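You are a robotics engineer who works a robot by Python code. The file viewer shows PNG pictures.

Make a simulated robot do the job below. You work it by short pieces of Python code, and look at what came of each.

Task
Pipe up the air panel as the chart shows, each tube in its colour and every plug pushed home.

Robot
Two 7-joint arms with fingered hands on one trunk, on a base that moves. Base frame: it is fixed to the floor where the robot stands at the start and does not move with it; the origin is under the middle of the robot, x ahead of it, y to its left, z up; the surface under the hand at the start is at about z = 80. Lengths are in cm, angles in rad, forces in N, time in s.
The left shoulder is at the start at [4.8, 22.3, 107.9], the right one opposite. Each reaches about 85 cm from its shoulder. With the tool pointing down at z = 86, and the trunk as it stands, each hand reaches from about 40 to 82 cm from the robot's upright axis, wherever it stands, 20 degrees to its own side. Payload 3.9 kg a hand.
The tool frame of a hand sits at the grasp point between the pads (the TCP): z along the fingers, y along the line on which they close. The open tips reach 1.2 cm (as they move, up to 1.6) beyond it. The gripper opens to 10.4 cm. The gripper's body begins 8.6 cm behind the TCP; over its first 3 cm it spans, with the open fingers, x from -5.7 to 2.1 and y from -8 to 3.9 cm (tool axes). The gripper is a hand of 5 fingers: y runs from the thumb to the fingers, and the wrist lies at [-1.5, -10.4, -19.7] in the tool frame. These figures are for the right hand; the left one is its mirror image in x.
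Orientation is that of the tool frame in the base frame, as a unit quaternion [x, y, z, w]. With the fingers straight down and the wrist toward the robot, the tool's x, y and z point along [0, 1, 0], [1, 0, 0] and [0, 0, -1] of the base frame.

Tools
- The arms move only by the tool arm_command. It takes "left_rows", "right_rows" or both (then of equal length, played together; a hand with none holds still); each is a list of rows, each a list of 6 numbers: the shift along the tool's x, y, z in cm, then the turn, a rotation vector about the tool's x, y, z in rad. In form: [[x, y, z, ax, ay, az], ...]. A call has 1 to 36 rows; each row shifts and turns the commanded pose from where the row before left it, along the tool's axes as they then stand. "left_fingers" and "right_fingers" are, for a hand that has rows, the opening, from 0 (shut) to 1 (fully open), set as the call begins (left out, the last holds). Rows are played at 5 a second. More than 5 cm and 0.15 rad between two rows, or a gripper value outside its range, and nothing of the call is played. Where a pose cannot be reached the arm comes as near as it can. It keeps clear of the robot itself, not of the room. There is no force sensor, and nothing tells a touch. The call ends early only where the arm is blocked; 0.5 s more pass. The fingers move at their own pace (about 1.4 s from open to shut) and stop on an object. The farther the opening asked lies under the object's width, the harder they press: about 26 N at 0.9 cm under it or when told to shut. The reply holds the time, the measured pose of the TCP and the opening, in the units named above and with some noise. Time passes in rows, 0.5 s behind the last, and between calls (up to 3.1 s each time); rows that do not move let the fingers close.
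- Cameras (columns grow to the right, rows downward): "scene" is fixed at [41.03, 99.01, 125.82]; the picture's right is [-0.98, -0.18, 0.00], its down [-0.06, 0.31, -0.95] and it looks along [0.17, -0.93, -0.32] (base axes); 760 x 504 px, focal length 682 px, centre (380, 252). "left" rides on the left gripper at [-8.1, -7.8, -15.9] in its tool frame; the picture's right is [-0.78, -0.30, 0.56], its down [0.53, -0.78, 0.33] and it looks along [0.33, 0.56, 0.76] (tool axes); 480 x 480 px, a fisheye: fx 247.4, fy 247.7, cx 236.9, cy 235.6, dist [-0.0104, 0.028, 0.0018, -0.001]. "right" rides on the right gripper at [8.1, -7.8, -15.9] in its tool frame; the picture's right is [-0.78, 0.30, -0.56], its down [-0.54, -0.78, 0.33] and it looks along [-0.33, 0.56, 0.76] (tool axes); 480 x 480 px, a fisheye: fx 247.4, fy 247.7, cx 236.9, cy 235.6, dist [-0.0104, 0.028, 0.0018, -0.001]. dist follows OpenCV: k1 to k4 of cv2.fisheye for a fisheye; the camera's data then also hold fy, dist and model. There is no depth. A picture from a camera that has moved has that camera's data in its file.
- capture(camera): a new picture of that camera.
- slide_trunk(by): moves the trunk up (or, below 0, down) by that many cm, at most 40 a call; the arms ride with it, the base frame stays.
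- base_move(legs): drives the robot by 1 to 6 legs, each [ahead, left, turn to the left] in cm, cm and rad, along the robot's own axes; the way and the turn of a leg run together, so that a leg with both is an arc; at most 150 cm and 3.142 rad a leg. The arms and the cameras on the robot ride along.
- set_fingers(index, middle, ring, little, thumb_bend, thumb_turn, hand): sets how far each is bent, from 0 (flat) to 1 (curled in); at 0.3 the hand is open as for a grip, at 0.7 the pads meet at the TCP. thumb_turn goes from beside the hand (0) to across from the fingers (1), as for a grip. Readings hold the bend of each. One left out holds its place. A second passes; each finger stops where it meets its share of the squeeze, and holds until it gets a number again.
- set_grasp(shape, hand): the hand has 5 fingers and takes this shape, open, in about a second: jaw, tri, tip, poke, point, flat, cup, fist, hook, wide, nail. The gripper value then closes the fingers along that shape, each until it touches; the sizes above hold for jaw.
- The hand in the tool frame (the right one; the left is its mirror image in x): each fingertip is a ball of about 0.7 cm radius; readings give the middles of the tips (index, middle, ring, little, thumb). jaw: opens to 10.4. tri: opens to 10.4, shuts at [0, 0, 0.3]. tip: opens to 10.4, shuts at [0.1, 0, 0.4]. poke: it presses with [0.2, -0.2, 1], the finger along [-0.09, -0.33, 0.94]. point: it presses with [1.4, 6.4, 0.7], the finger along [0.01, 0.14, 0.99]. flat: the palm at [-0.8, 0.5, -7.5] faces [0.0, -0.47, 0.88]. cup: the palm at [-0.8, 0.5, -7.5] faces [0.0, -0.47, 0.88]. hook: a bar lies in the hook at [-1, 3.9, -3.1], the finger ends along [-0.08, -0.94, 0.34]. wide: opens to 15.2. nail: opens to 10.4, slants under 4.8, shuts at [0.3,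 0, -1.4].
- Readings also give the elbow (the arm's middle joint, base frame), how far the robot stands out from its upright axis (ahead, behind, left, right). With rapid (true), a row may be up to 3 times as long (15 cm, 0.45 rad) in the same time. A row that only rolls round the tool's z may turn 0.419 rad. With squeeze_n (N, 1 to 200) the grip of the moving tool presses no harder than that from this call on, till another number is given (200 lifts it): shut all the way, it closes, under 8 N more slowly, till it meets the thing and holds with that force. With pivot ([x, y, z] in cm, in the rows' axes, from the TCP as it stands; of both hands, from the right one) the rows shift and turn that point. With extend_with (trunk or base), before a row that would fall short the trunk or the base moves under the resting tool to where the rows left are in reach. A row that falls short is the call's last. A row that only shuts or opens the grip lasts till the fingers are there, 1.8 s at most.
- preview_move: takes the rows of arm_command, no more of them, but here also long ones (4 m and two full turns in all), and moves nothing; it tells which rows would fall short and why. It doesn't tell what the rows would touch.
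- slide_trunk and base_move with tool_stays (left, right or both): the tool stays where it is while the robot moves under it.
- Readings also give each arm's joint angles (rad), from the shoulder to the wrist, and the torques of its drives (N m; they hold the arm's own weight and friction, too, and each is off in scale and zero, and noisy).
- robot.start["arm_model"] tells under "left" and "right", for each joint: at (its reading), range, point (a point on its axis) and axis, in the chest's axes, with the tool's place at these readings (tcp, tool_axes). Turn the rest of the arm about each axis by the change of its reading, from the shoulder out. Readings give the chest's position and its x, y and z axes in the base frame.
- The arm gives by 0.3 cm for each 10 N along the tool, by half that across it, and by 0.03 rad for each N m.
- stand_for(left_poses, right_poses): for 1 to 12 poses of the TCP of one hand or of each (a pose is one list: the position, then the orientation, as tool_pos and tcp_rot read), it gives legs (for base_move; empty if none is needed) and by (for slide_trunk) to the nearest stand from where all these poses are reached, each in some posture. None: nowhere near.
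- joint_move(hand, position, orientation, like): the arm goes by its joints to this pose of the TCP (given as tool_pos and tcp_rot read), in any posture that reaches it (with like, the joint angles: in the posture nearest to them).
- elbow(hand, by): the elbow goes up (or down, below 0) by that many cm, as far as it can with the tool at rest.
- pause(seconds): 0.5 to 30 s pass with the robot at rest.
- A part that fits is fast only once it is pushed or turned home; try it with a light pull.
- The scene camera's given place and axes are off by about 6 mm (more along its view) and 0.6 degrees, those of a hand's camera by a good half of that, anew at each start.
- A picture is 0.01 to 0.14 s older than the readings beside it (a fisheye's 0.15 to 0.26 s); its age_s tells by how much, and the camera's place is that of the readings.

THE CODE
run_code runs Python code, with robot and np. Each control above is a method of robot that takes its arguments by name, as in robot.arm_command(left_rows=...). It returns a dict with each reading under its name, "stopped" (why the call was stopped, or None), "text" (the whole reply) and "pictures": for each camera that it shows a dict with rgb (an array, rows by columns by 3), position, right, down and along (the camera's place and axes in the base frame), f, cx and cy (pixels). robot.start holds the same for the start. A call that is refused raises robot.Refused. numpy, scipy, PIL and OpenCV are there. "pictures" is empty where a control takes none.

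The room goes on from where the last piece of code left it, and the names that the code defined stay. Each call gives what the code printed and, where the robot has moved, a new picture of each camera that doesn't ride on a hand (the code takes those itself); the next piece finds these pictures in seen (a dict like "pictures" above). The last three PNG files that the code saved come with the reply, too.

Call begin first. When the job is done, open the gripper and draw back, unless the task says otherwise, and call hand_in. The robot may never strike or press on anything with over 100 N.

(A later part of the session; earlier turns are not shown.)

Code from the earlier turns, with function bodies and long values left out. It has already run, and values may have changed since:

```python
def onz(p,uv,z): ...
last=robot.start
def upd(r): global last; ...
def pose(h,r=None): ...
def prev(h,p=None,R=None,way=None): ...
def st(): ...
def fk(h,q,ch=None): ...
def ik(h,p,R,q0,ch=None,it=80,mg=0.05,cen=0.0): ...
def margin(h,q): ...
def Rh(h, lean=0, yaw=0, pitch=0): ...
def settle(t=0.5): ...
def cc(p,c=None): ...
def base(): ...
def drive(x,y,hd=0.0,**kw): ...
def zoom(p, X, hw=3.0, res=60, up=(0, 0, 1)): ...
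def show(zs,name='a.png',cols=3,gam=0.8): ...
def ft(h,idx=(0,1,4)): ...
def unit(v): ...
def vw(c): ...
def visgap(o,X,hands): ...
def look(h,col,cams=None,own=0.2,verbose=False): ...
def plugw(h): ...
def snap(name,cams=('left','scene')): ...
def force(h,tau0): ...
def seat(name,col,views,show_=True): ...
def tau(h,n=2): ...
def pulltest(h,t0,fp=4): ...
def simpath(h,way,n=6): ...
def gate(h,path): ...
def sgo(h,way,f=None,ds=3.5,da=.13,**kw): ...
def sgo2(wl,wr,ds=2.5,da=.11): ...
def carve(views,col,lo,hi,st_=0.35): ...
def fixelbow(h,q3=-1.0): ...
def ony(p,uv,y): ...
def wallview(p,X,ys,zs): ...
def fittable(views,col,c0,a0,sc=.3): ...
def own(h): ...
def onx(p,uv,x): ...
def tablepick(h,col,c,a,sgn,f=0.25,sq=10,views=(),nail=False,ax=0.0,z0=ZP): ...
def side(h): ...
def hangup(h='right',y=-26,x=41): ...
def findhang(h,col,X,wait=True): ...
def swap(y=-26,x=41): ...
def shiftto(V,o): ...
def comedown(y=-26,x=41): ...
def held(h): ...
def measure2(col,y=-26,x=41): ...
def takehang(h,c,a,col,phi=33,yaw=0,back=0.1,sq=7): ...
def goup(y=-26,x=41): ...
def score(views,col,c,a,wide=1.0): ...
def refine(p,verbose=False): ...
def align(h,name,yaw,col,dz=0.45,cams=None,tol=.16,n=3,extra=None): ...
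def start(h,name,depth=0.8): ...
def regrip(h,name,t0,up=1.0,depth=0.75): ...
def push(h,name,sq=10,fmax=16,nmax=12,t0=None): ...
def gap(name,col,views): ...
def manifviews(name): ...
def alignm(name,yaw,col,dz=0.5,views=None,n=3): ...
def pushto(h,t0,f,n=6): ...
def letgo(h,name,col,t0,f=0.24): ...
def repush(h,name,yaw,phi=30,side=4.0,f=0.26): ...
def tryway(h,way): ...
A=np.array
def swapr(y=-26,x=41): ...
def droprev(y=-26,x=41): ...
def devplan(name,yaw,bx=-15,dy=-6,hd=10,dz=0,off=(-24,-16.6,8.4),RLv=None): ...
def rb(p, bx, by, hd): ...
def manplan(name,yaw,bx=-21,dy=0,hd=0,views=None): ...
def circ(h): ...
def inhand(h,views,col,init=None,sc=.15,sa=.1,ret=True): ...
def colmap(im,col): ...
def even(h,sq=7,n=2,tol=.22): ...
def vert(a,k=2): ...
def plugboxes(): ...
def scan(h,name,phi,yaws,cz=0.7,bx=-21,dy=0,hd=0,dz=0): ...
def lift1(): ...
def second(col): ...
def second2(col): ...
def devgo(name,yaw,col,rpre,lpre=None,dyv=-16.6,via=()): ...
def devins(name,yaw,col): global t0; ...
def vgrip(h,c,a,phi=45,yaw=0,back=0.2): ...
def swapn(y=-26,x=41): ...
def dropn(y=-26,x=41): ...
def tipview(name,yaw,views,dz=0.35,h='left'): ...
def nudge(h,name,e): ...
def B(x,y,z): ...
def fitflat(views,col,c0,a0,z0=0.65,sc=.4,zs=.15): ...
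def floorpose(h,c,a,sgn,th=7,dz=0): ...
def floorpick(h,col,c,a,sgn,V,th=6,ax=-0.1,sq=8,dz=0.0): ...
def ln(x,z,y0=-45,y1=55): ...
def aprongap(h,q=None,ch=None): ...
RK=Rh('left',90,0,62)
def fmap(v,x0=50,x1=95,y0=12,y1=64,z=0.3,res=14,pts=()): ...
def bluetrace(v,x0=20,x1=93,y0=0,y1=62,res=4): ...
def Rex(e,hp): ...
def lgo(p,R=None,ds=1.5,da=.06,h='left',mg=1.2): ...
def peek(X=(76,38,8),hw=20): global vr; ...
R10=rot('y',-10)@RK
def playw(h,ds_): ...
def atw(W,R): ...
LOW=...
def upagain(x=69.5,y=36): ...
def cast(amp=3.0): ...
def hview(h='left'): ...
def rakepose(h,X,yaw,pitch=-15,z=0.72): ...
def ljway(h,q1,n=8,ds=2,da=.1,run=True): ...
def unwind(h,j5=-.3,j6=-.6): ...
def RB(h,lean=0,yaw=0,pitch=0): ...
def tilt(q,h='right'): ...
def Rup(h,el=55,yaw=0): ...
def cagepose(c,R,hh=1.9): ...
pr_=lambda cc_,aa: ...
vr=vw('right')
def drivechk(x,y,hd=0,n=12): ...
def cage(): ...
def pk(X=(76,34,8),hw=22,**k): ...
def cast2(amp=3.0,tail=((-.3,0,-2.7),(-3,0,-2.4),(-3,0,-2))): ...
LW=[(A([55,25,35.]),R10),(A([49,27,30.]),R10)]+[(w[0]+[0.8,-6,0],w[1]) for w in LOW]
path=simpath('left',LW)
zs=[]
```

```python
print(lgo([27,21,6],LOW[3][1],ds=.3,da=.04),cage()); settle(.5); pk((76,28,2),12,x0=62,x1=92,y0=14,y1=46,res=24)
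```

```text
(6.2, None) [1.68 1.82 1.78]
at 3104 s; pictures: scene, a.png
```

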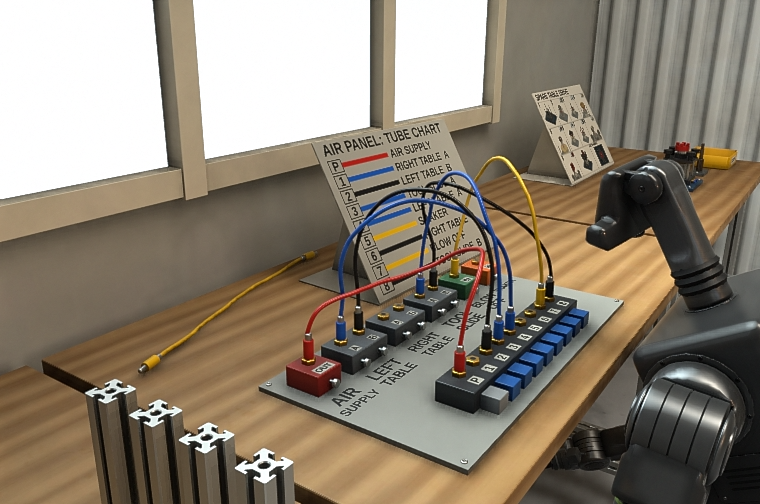

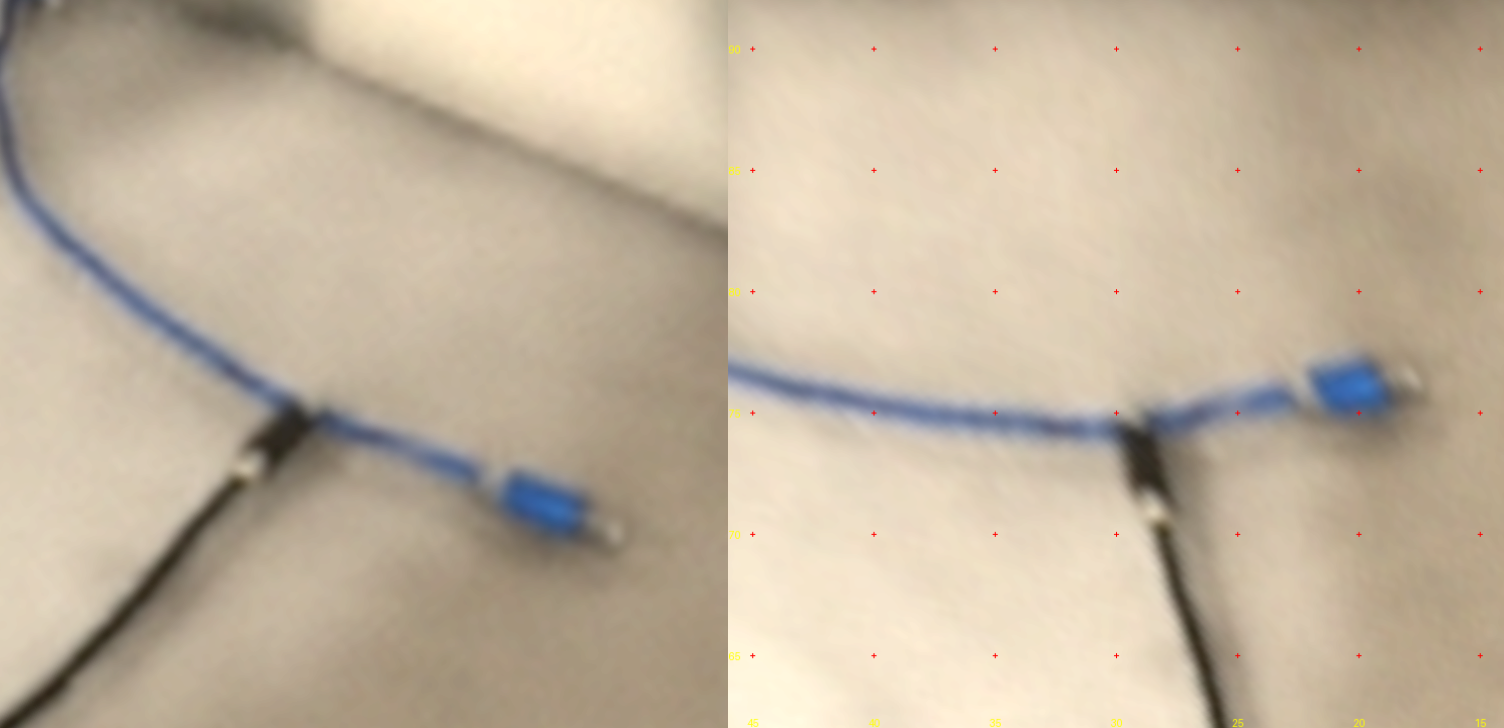

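```python
zs=[]
for x in (25,22.5):
    print(lgo([x,21,6],LOW[3][1],ds=.2,da=.04),cage()); settle(.5); peek(); zs.append(fmap(vr,x0=58,x1=88,y0=14,y1=44,res=24))
show(zs,gam=1)
```

```text
(6.4, None) [1.68 1.82 1.78]
(6.6, None) [1.68 1.82 1.78]
at 3111 s; pictures: scene, a.png
```

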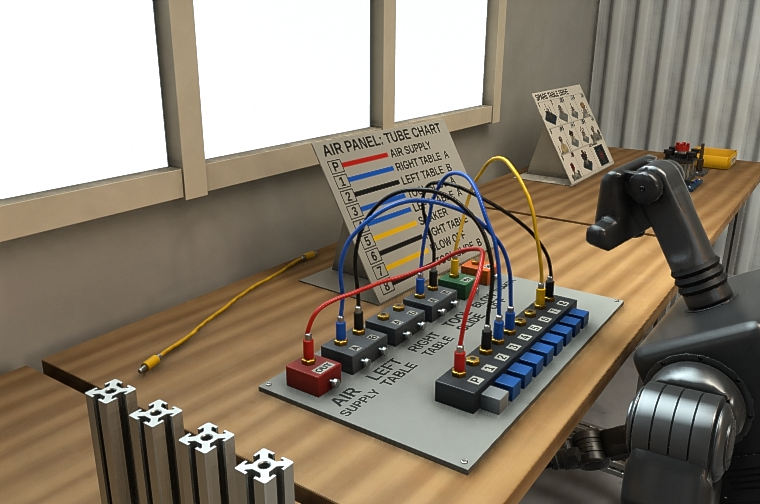

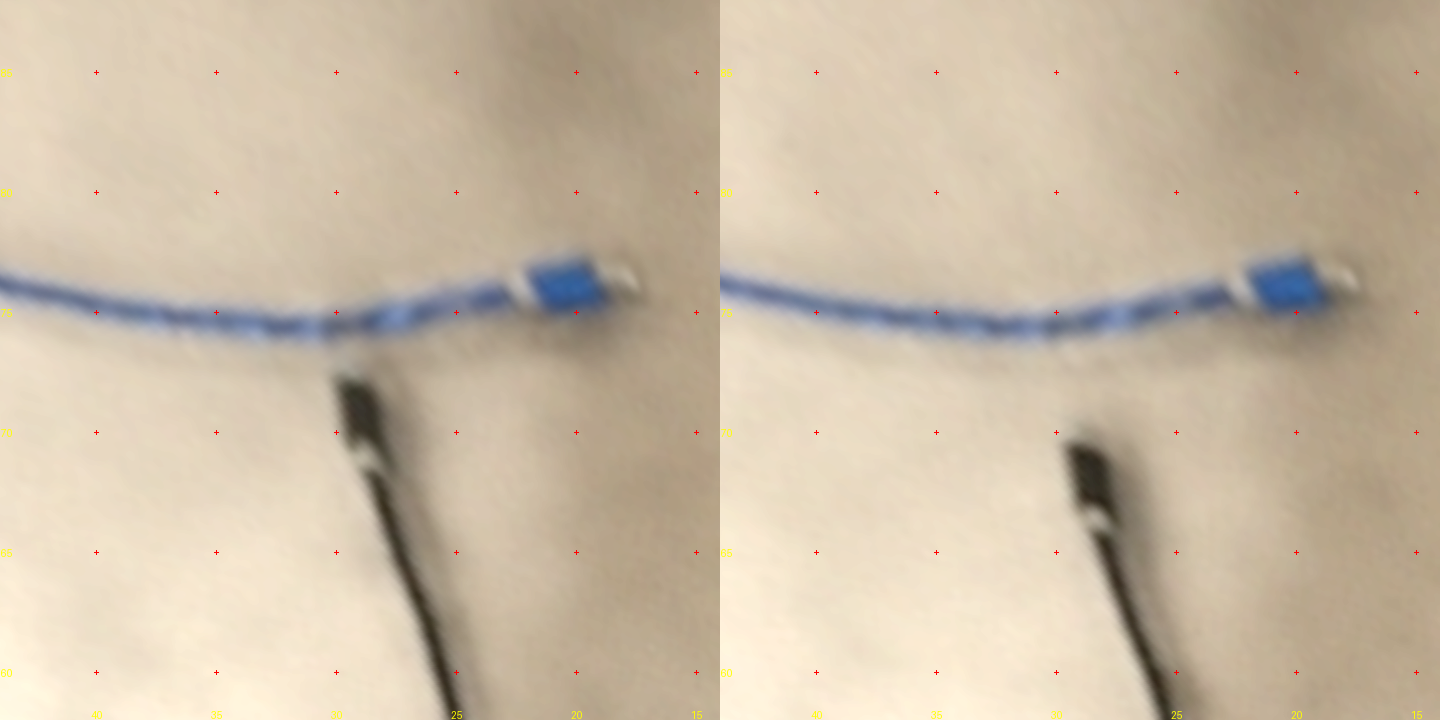

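```python
def rakeup(x=74.5,y=34,wait=12):
    for w in [(A([33,23,9.]),LOW[3][1]),(A([37,23,14.]),LOW[2][1]),(A([42,25,23.]),LOW[1][1]),(A([45,28,31.]),LOW[0][1]),(A([50,30,42.]),R10),(A([56,31,52.]),RK)]: lgo(*w,ds=1.8,da=.08)
    lgo([x-4,y,53],RK,ds=.9); lgo([x,y,52.5],RK,ds=.4); settle(wait); print(cage(),A(last['left_joint angles']))
def rakelay(D=((0,-1,-2.9),(-1,-3.9,-2.9),(-1.5,-3.9,-2.6),(-3,-2.5,-2.5))):
    P=pose('left')[0]+np.cumsum(D,0); q=A(last['left_joint angles'])
    for p in P:
        q,n=ik('left',p,RK,q); assert n<.01 and aprongap('left',q)>1.2
    r=playw('left',[A(d)*min(1,4.95/np.linalg.norm(d)) for d in D]); settle(1.5); print(r.get('stopped'),pose('left')[0],cage())
rakeup(74.5,34); rakelay(); pk((76,26,5),16,x0=58,x1=92,y0=10,y1=46,res=20)
```

```text
[1.71 1.73 1.71] [ 1.    0.28 -0.41  1.15  1.83  0.41  0.16]
None [68.85 22.65 41.82] [1.71 1.73 1.71]
at 3146 s; pictures: scene, a.png
```

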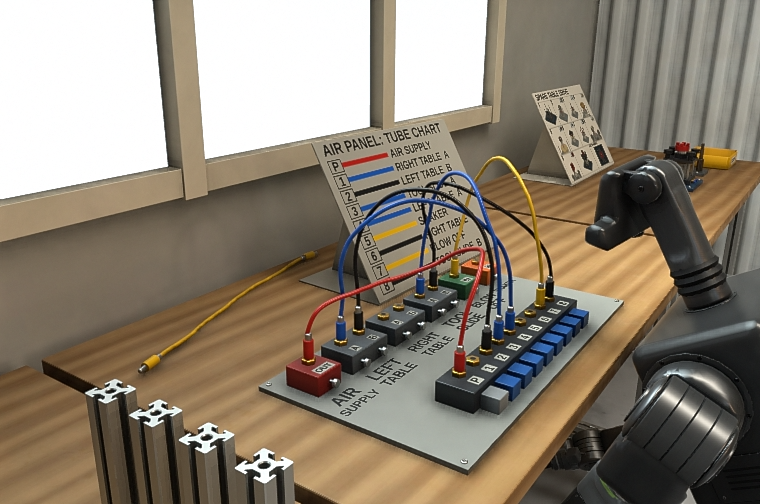

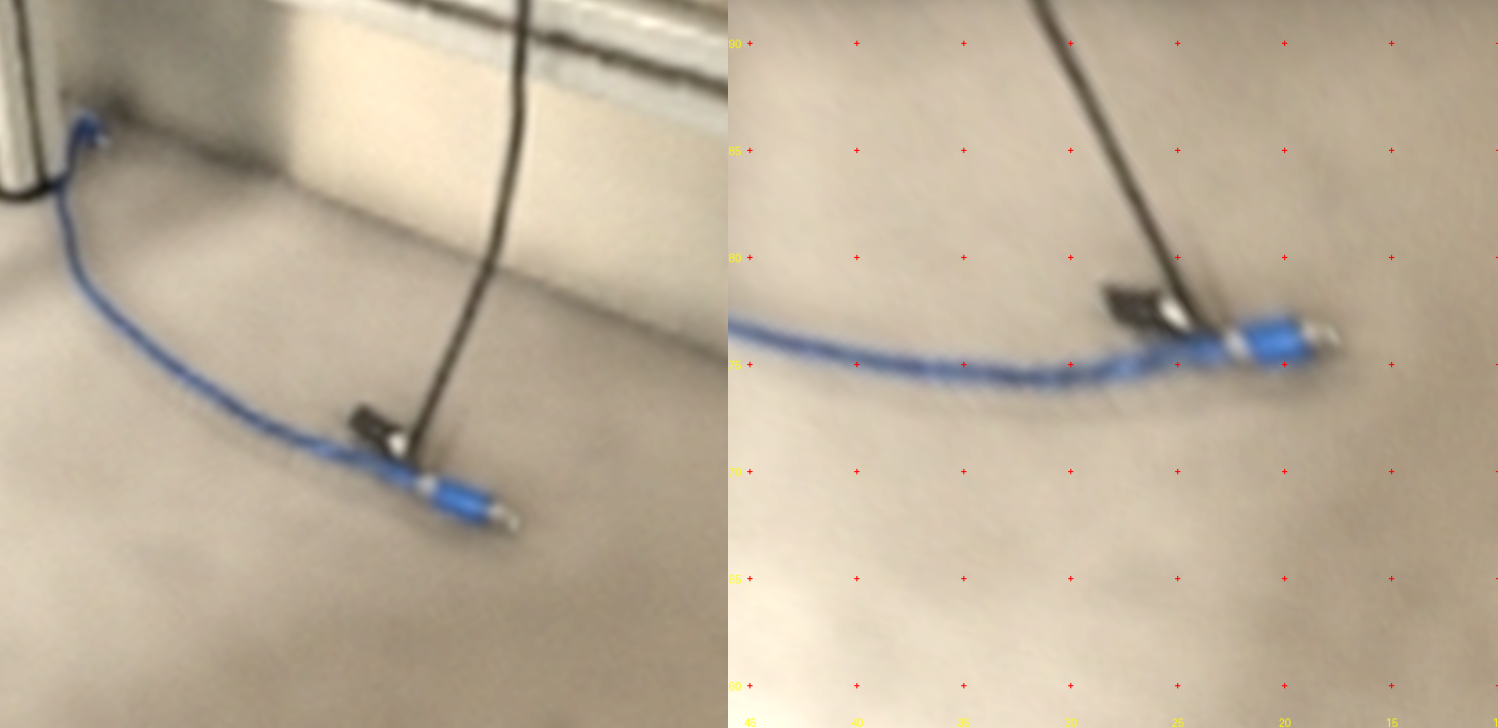

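```python
def rakedown(y=21,dx=0):
    for w in [(A([62+dx,y+1,39.]),RK),(A([55+dx,y+1,35.]),R10),(A([49+dx,y+2,29.5]),LOW[0][1]),(A([43+dx,y+2,22.]),LOW[1][1]),(A([38+dx,y,13.7]),LOW[2][1]),(A([34+dx,y,7.]),LOW[3][1])]: lgo(*w,ds=.8,da=.04)
    print(cage())
FM=dict(x0=55,x1=85,y0=12,y1=42,res=16)
def fm(): settle(.5); peek(); return fmap(vr,**FM)
rakedown(20); zs=[fm()]
for x in (31,29,27,25,22.5):
    lgo([x,20,6],LOW[3][1],ds=.2,da=.04); zs.append(fm())
print(cage()); show(zs,gam=1)
```

```text
[1.71 1.73 1.71]
[1.71 1.92 1.8 ]
at 3182 s; pictures: scene, a.png
```

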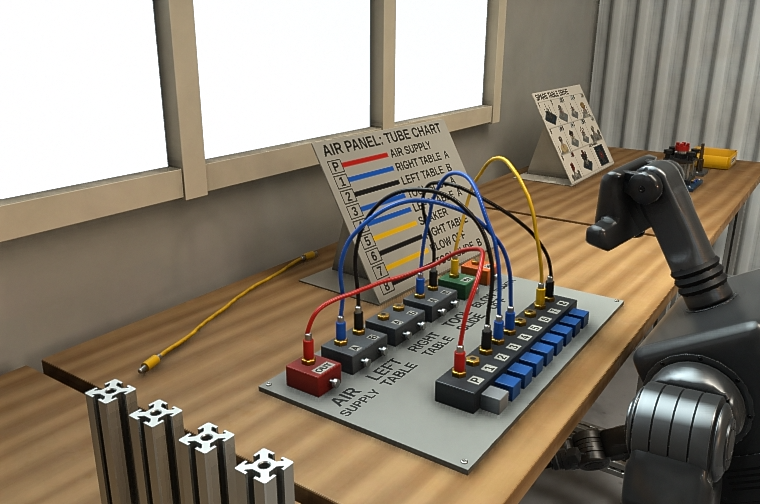

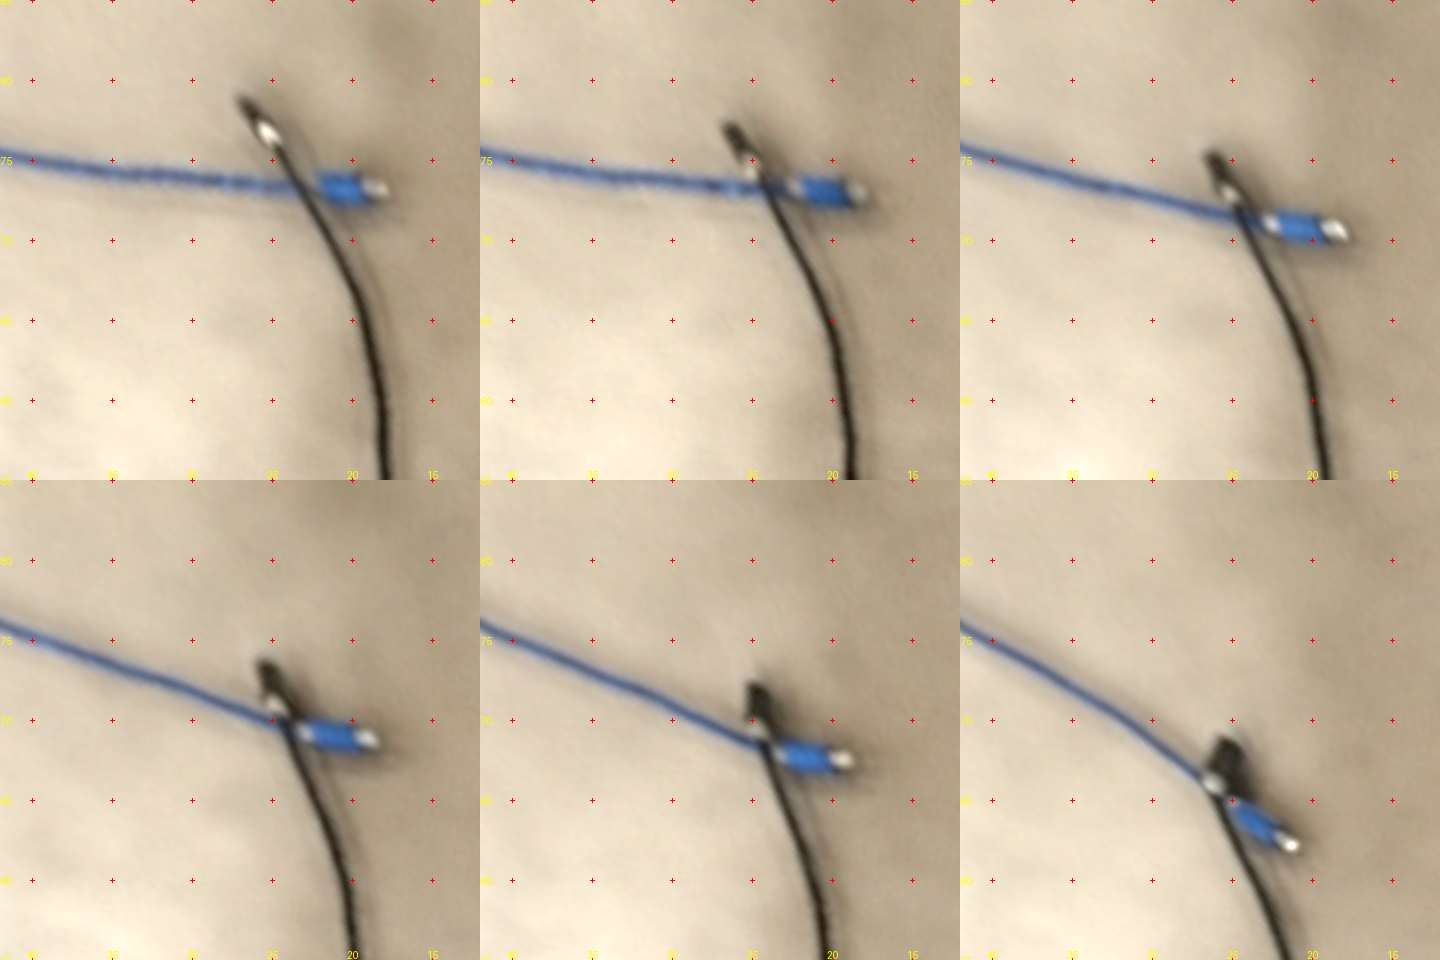

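```python
FM=dict(x0=47,x1=77,y0=16,y1=46,res=16); zs=[]
for P in ([22.8,30,6],[24,38,6],[22,39,6]):
    print(lgo(P,LOW[3][1],ds=.5 if P[0]>22.5 else .2,da=.04)); zs.append(fm())
print(cage()); show(zs,gam=1); st()
```

```text
(6.3, None)
(6.0, None)
(6.2, None)
[1.71 1.92 1.8 ]
left [21.98 38.95  5.93] x [ 0.64  0.76 -0.11] y [ 0.77 -0.64 -0.  ] z [-0.07 -0.08 -0.99] w 0.0 q [ 0.63  0.63 -1.37  0.75  0.39  0.42  0.4 ] elb [ 9.7  50.06 55.21]
right [ 48.05 -10.04  30.84] x [-0.22  0.84  0.5 ] y [ 0.89 -0.04  0.46] z [ 0.4   0.55 -0.74] w 4.13 q [ 0.47  0.59 -0.49  1.44 -0.13  0.16  1.18] elb [  5.76 -29.85  54.75]
base [-9.24 10.03] -0.6 trunk [0.0, 39.1] t 3195.1
at 3195 s; pictures: scene, a.png
```

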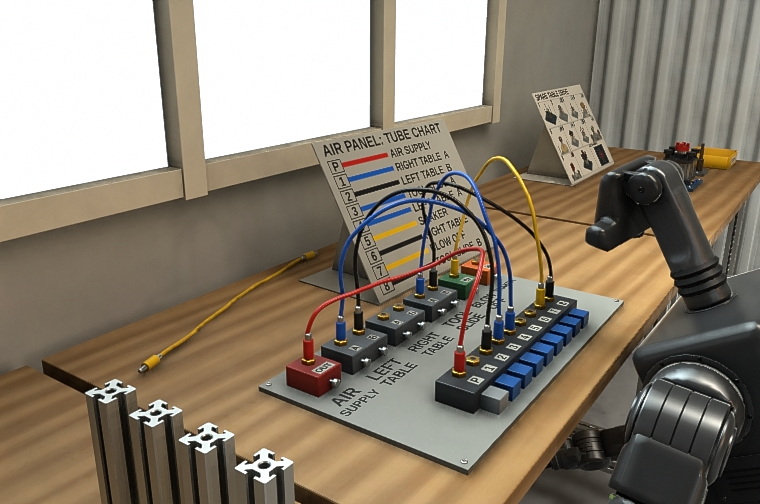

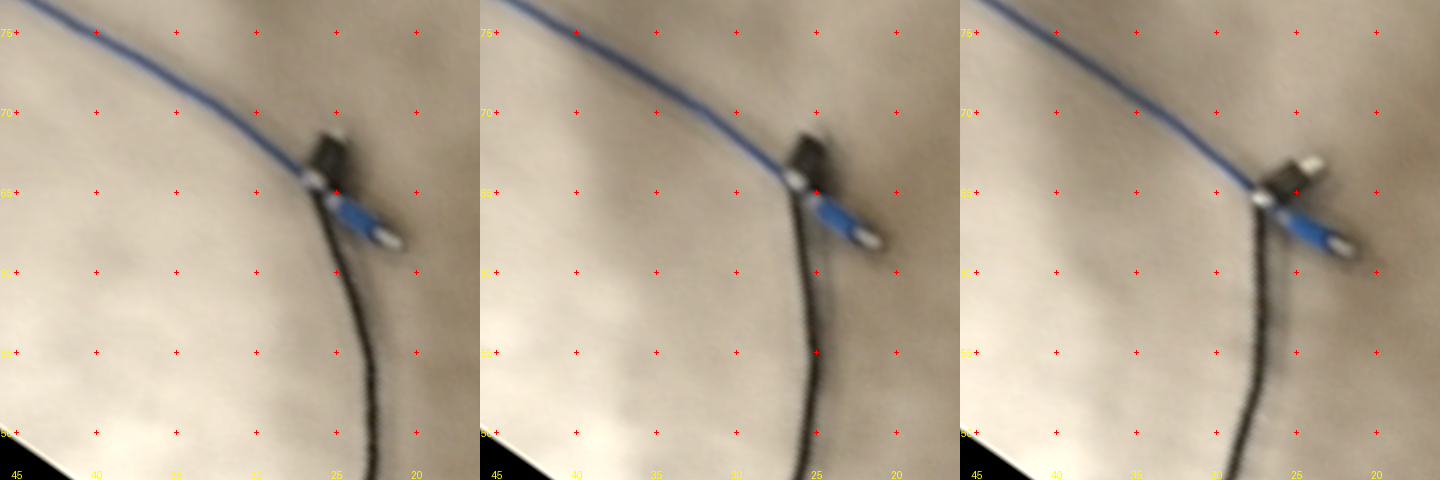

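```python
zs=[]
for P in ([20,40,6],[18,41,6],[16,42,6]):
    print(lgo(P,LOW[3][1],ds=.2,da=.04)); zs.append(fm())
print(cage()); show(zs,gam=1)
```

```text
(6.3, None)
(6.4, None)
(6.6, None)
[1.71 1.94 1.81]
at 3205 s; pictures: scene, a.png
```

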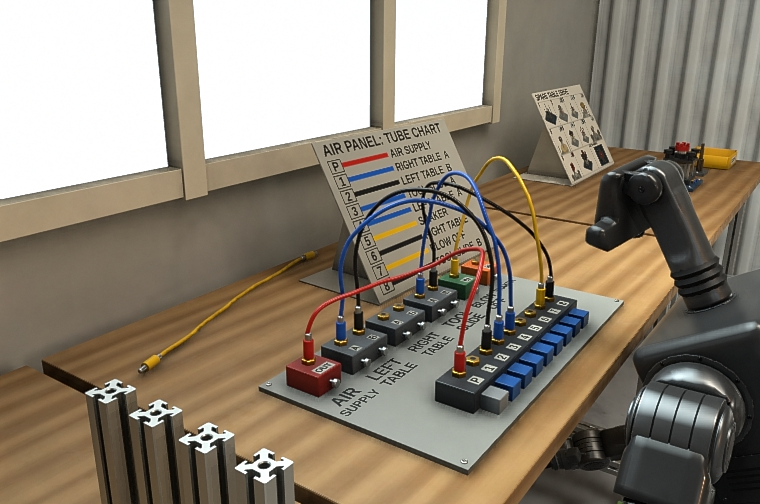

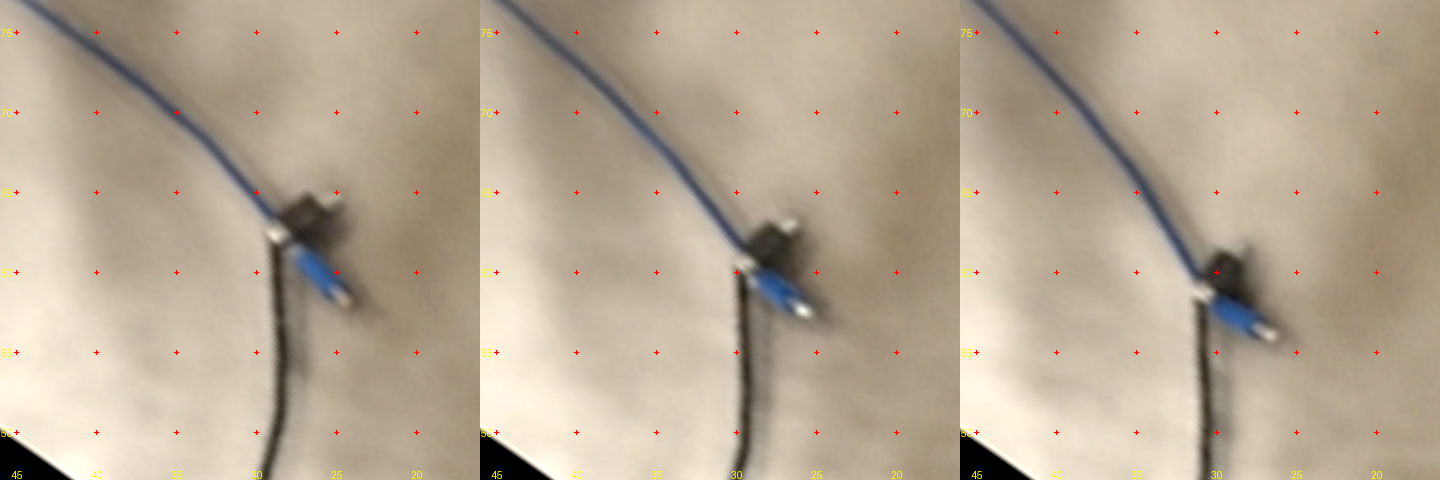

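```python
FM=dict(x0=38,x1=68,y0=20,y1=50,res=16); zs=[]
for P in ([13,43.3,6],[10,44.6,6],[7,46,6]):
    print(lgo(P,LOW[3][1],ds=.2,da=.04)); zs.append(fm())
print(cage()); show(zs,gam=1); st()
```

```text
(6.7, None)
(6.7, None)
(6.7, None)
[1.71 1.94 1.81]
left [ 6.85 46.03  5.92] x [ 0.64  0.76 -0.11] y [ 0.76 -0.65  0.  ] z [-0.07 -0.08 -0.99] w 0.0 q [ 0.35  0.63 -1.24  0.54  0.41  0.75  0.26] elb [ 2.24 49.89 55.19]
right [ 48.04 -10.04  30.85] x [-0.22  0.84  0.5 ] y [ 0.89 -0.04  0.46] z [ 0.4   0.55 -0.74] w 4.13 q [ 0.47  0.59 -0.49  1.43 -0.13  0.16  1.18] elb [  5.76 -29.85  54.75]
base [-9.24 10.03] -0.6 trunk [0.0, 39.1] t 3217.7
at 3218 s; pictures: scene, a.png
```

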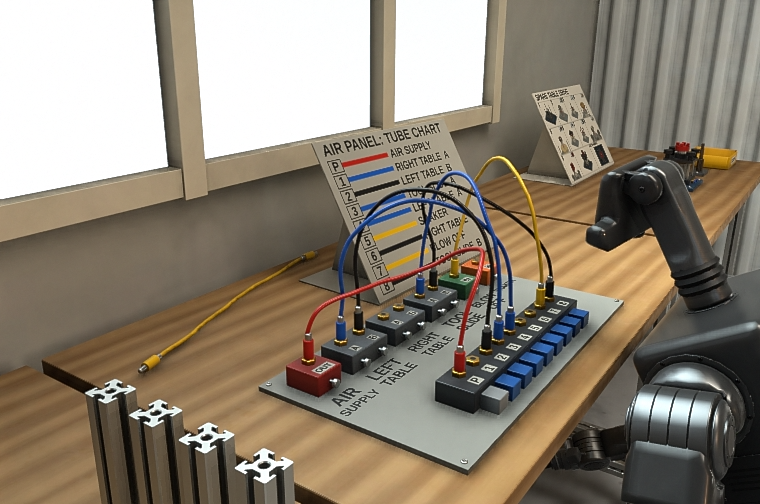

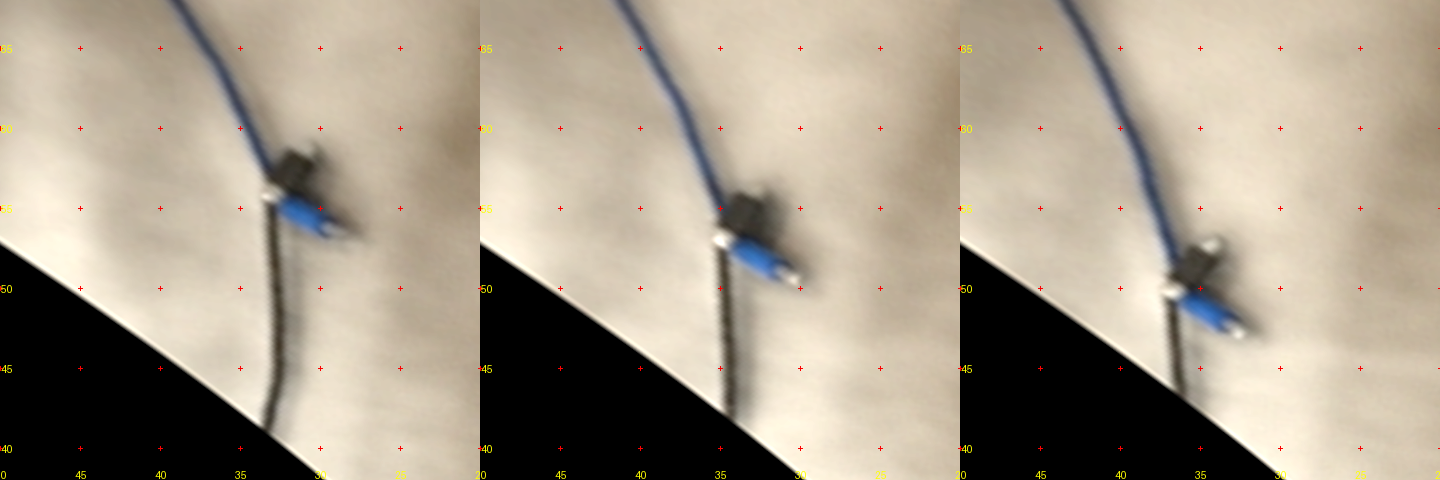

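```python
r=drive(-25,14,0,tool_stays='left'); print(r.get('stopped')); st()
FM=dict(x0=24,x1=54,y0=24,y1=54,res=16); zs=[fm()]
for P in ([1,47.5,6],[-6,49,6]):
    print(lgo(P,LOW[3][1],ds=.25,da=.04)); zs.append(fm())
print(cage()); show(zs,gam=1)
```

```text
None
left [ 7.15 45.93  5.84] x [ 0.65  0.76 -0.11] y [ 0.76 -0.65  0.  ] z [-0.07 -0.08 -0.99] w 0.0 q [ 0.66  0.62 -1.41  0.64  0.35  0.52  0.49] elb [-4.99 53.88 54.97]
right [32.32 -5.97 30.93] x [-0.22  0.84  0.5 ] y [ 0.89 -0.04  0.46] z [ 0.4   0.55 -0.74] w 4.13 q [ 0.47  0.59 -0.49  1.44 -0.13  0.16  1.18] elb [-10.04 -25.63  54.63]
base [-24.56  14.27] -0.8 trunk [0.1, 39.2] t 3221.4
(22.0, None)
(22.1, None)
[1.71 1.94 1.81]
at 3235 s; pictures: scene, a.png
```

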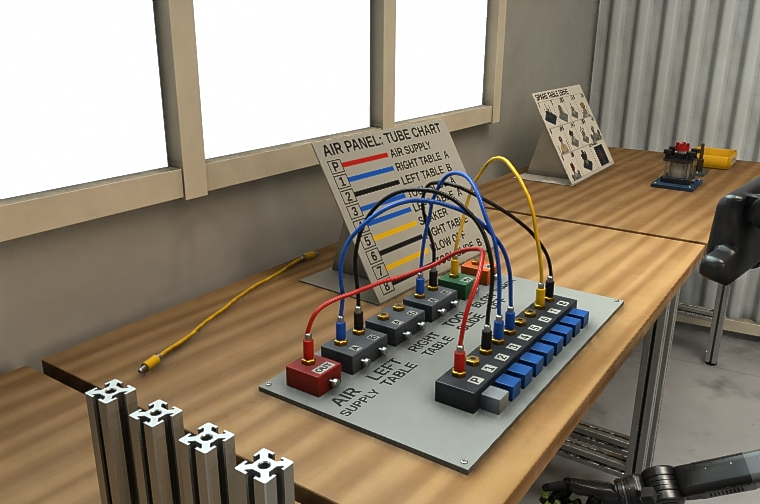

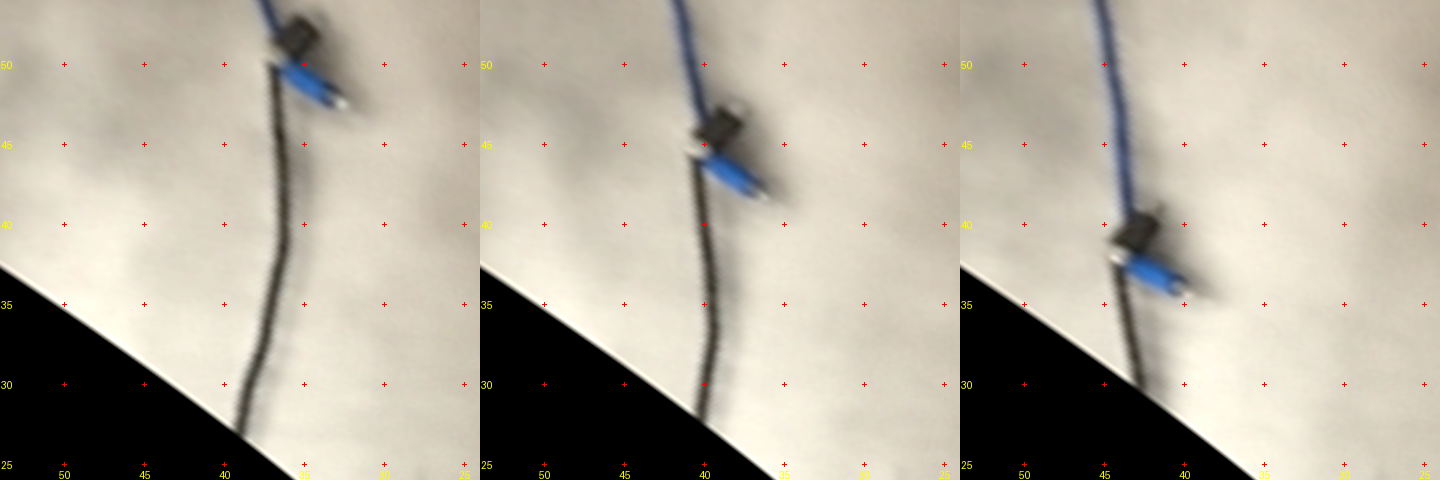

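```python
zs=[]
for (bx,by,P) in ((-39,14,[-20,45,6]),(-53,10,[-34,41,6])):
    r=drive(bx,by,0,tool_stays='left'); print(r.get('stopped'),pose('left')[0])
    print(lgo(P,LOW[3][1],ds=.3,da=.04)); FM=dict(x0=P[0]+28,x1=P[0]+68,y0=22,y1=62,res=16); zs.append(fm())
print(cage()); show(zs,gam=1); st()
```

```text
None [-5.78 49.02  6.02]
off by 0.43 cm 0.008 rad
(36.5, None)
None [-20.16  45.33   5.56]
(50.2, None)
[1.68 1.94 1.89]
left [-34.19  40.97   5.8 ] x [ 0.64  0.76 -0.11] y [ 0.77 -0.64  0.01] z [-0.06 -0.09 -0.99] w 0.0 q [ 0.32  0.64 -1.1   0.74  0.31  0.56  0.25] elb [-42.24  50.07  55.44]
right [  4.14 -10.66  30.93] x [-0.22  0.84  0.5 ] y [ 0.89 -0.04  0.46] z [ 0.4   0.55 -0.74] w 4.13 q [ 0.47  0.59 -0.49  1.44 -0.13  0.16  1.18] elb [-38.17 -30.1   54.95]
base [-52.83   9.85] -0.7 trunk [0.1, 39.2] t 3264.9
at 3265 s; pictures: scene, a.png
```

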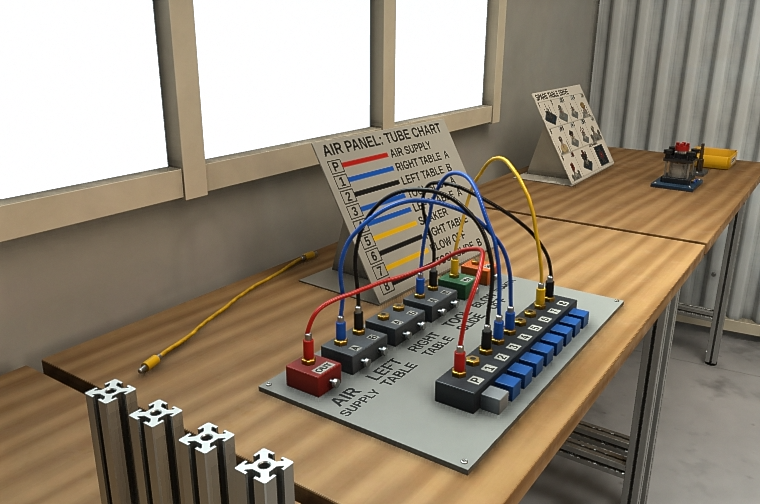

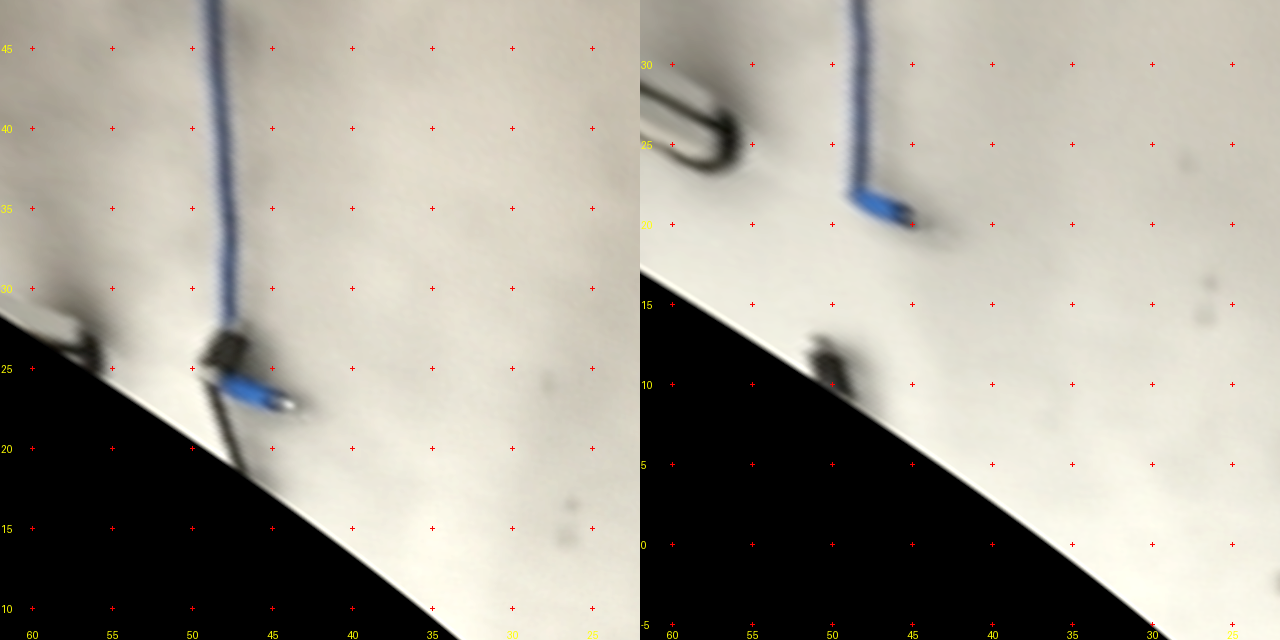

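```python
sc=cc(seen['scene']); print([onz(sc,uv,80.1).round(1) for uv in ((706,244),(500,213),(622,300),(465,473))])
```

```text
[array([ -4.2, -58.1,  80.1]), array([ 41.6, -76.3,  80.1]), array([ 19.1, -19.8,  80.1]), array([43. , 35.2, 80.1])]
at 3265 s; pictures: none, as the robot has not moved
```

```python
sc=vw('scene'); print([onz(sc,uv,80.1).round(1) for uv in ((706,244),(500,213),(622,300),(465,473),(760,165))])
b=base(); off=A([b[0]+9.24,b[1]-10.03,0])
for w in [(A([28,30,8.]),LOW[3][1]),(A([36,26,15.]),LOW[2][1]),(A([41,26,24.]),LOW[1][1]),(A([44,29,32.]),LOW[0][1]),(A([46,31,44.]),R10),(A([46,32,60.]),RK)]: lgo(w[0]+off,w[1],ds=1.8,da=.08)
print(cage()); st()
tryway('right',[(B(48,-30,60),Rh('right',40,10,30)),(B(48,-30,85),Rh('right',45,10,20))])
```

```text
[array([ 20.8, -54.4,  80.1]), array([ 70. , -51.5,  80.1]), array([25.7, -9.8, 80.1]), array([24. , 50.1, 80.1]), array([  25.4, -166.4,   80.1])]
[1.56 1.65 1.85]
left [ 2.43 31.73 60.22] x [ 0.  0. -1.] y [0.47 0.88 0.  ] z [ 0.88 -0.47 -0.  ] w 0.0 q [ 0.18  0.56 -0.34  2.31  2.11  0.79 -0.25] elb [-44.93  48.57  55.18]
right [  4.15 -10.67  30.91] x [-0.22  0.84  0.5 ] y [ 0.89 -0.04  0.46] z [ 0.4   0.55 -0.73] w 4.13 q [ 0.47  0.59 -0.49  1.44 -0.13  0.16  1.18] elb [-38.36 -29.94  54.59]
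base [-52.83   9.85] -0.7 trunk [0.1, 39.2] t 3279.1
[ -5.21 -20.75  60.  ] [-0.78  1.16  0.81  2.31  0.27  0.01  1.59] x [-0.13  0.75  0.64] err 0.00 margin 0.20
[ -5.21 -20.75  85.  ] [-1.1   1.11  1.8   2.21 -0.44  0.6   2.95] x [-0.12  0.7   0.71] err 4.11 margin 0.05
(21.5, 'table', 'rPIP', [-5.2, -20.8, 80.8]) every row is in reach
right fingertips at the last pose, as now bent (base frame): [[-11.8, -18.3, 86.7], [-16.4, -19.4, 87.5], [-17.4, -20.8, 86.8], [-18.0, -21.8, 86.4], [-16.7, -15.7, 85.4]]
at 3279 s; pictures: scene
```

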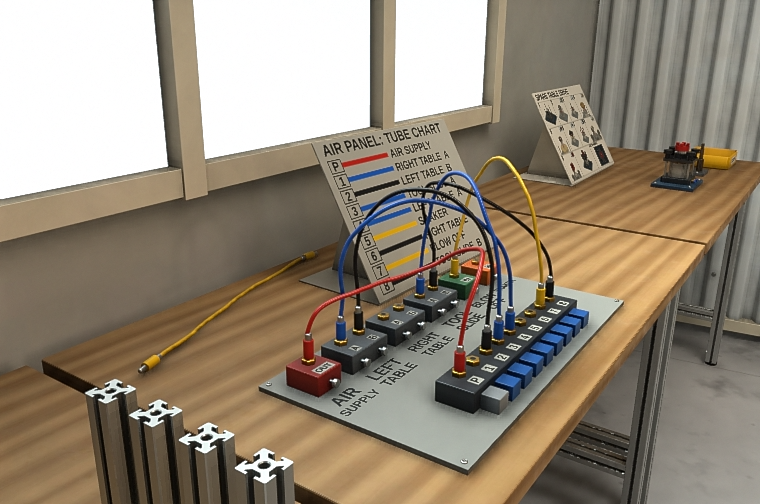

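```python
pl,Rl=pose('left'); vl=vw('left'); print(ft('left'))
show([zoom(vl,pl,6,40),dict(rgb=vl['rgb']),dict(rgb=vw('right')['rgb'])])
tryway('right',[(B(60,-30,55),Rh('right',40,10,30)),(B(62,-30,80),Rh('right',45,10,25))])
```

```text
[-0.93  0.37  0.48  0.91  0.51  0.38  0.   -0.87  0.3 ]
[  6.79 -20.9   55.  ] [ 0.46  1.29 -0.36  1.93  0.26 -0.01  1.62] x [-0.13  0.75  0.64] err 0.00 margin 0.58
[  8.79 -20.93  80.  ] [ 1.5   1.51 -0.74  1.97  1.8  -0.56  0.66] x [-0.12  0.7   0.71] err 0.00 margin 0.55
(7.7, 'table', 'rPIP', [8.8, -20.9, 80.0]) every row is in reach
right fingertips at the last pose, as now bent (base frame): [[0.6, -24.5, 81.8], [-4.1, -25.3, 82.4], [-5.1, -26.6, 81.7], [-5.8, -27.6, 81.2], [-4.1, -21.6, 80.2]]
at 3283 s; pictures: scene, a.png
```

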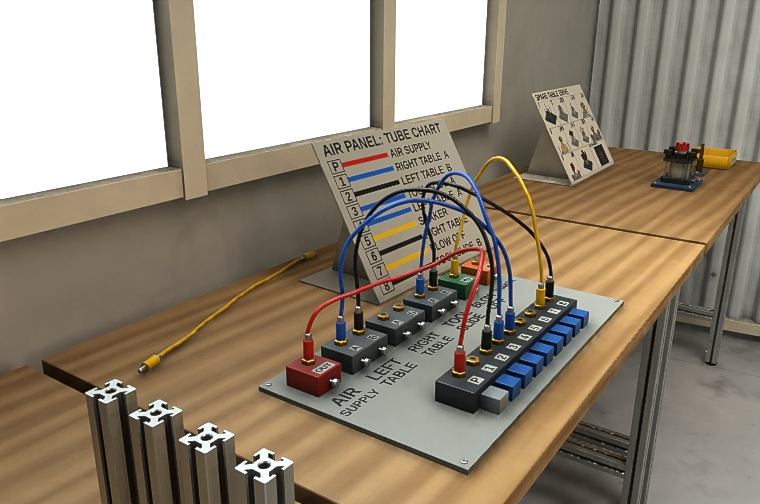

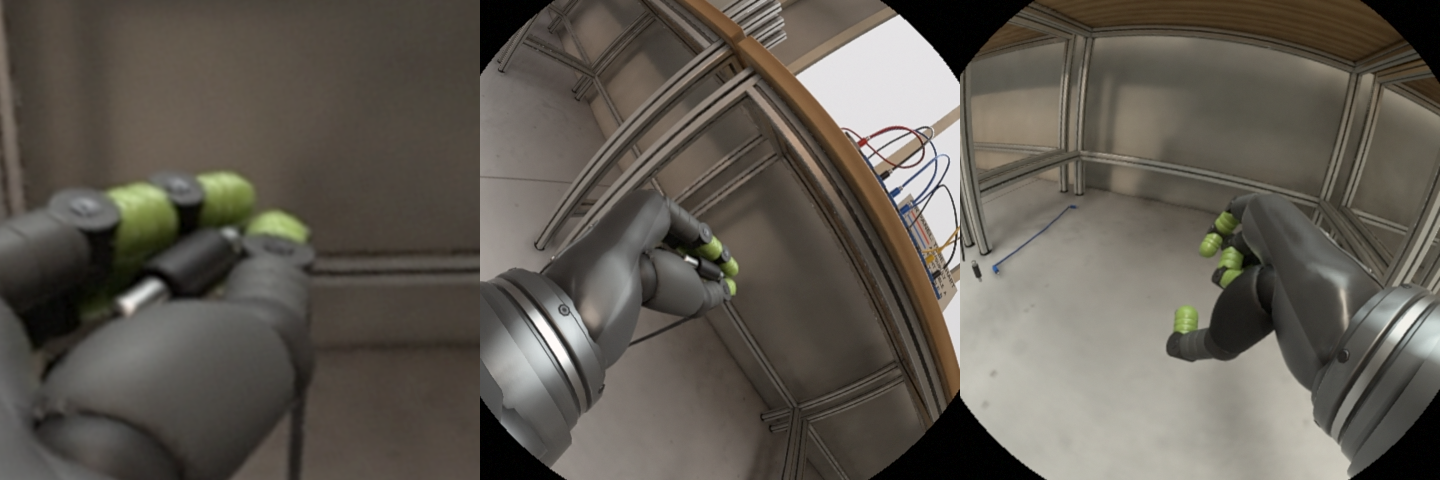

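```python
drive(-62,-20,0); print(cage())
sgo('right',[(B(60,-32,55),Rh('right',40,10,30)),(B(62,-32,80),Rh('right',45,10,25))])
sgo('left',(B(60,22,82),RK),ds=1.5); r=upd(robot.slide_trunk(by=21.3)); print(r.get('stopped'),cage()); st()
tryway('left',[(B(62,22,120),RK),(B(62,22,134),RK)])
```

```text
[1.56 1.65 1.85]
Traceback (most recent call last):
  File "code276", line 3, in <module>
    sgo('left',(B(60,22,82),RK),ds=1.5); r=upd(robot.slide_trunk(by=21.3)); print(r.get('stopped'),cage()); st()
    ~~~^^^^^^^^^^^^^^^^^^^^^^^^^^^^^^^^
  File "code62", line 24, in sgo
    if w[0]<0 or gp[0]<1.5 or 'every' not in tx: raise RuntimeError('not moved: %s %s %s'%(w,gp,tx[:250]))
                                                 ^^^^^^^^^^^^^^^^^^^^^^^^^^^^^^^^^^^^^^^^^^^^^^^^^^^^^^^^^
RuntimeError: not moved: (19.9, 'table', 'iDIP', [-1.7, 1.5, 82.0]) (50.9, 'wrist', 'upper') left hand would fall short: row 1 (row 1: joint 4 at its end (1 is at the shoulder); short by 10.2 cm and 0.0 rad; the last pose is in reach with the trunk moved by 5.0 cm; with extend_with the robot looks for a place from which the rows are in reach
at 3294 s; pictures: scene
```

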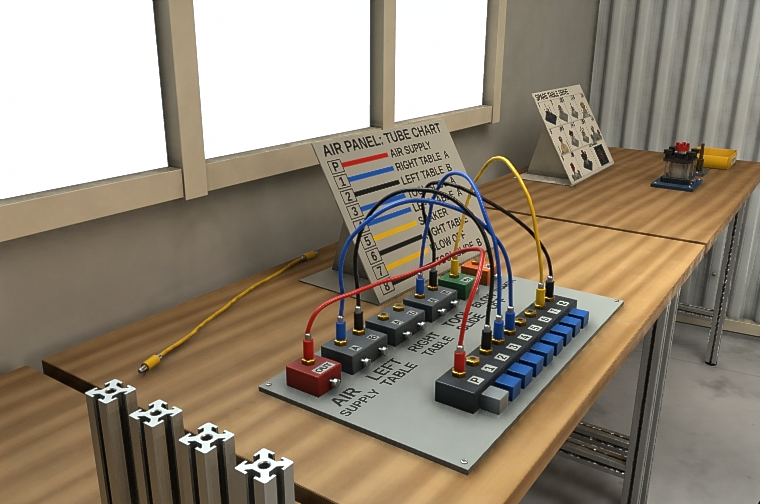

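```python
sgo('left',(B(62,22,60),RK),ds=1.0); r=upd(robot.slide_trunk(by=21.3)); print(r.get('stopped'),cage()); st()
tryway('left',[(B(63,22,105),RK),(B(62,22,134),RK)])
```

```text
None [1.56 1.65 1.85]
left [ 0.5   1.59 81.37] x [ 0.  0. -1.] y [0.47 0.88 0.  ] z [ 0.88 -0.47  0.  ] w 0.0 q [ 0.3   0.38 -0.43  1.64  2.11  0.6  -0.13] elb [-49.77  13.66  79.36]
right [  0.17 -52.52 101.13] x [-0.12  0.7   0.71] y [ 0.94 -0.14  0.3 ] z [ 0.31  0.7  -0.64] w 4.13 q [-0.65  2.16  0.38  1.54  0.65  0.33  2.11] elb [-43.3  -69.18 121.14]
base [-61.76 -20.19] -0.3 trunk [-21.2, 17.9] t 3303.1
[  1.34   1.52 105.  ] [ 0.68  0.52 -0.45  2.02  2.81  1.09 -0.73] x [ 0.  0. -1.] err 1.35 margin 0.05
[  0.34   1.52 134.  ] [ 1.46 -0.31  0.27  1.8   2.75  1.44 -1.87] x [ 0.  0. -1.] err 0.00 margin 0.09
(18.3, 'table', 'iDIP', [0.6, 1.6, 85.3]) left hand would fall short: row 1, 2 (row 1: joint 5 at its end (1 is at the shoulder); short by 0.9 cm and 0.0 rad; another posture of the arm reaches the last pose; with extend_with the robot looks
at 3303 s; pictures: scene
```

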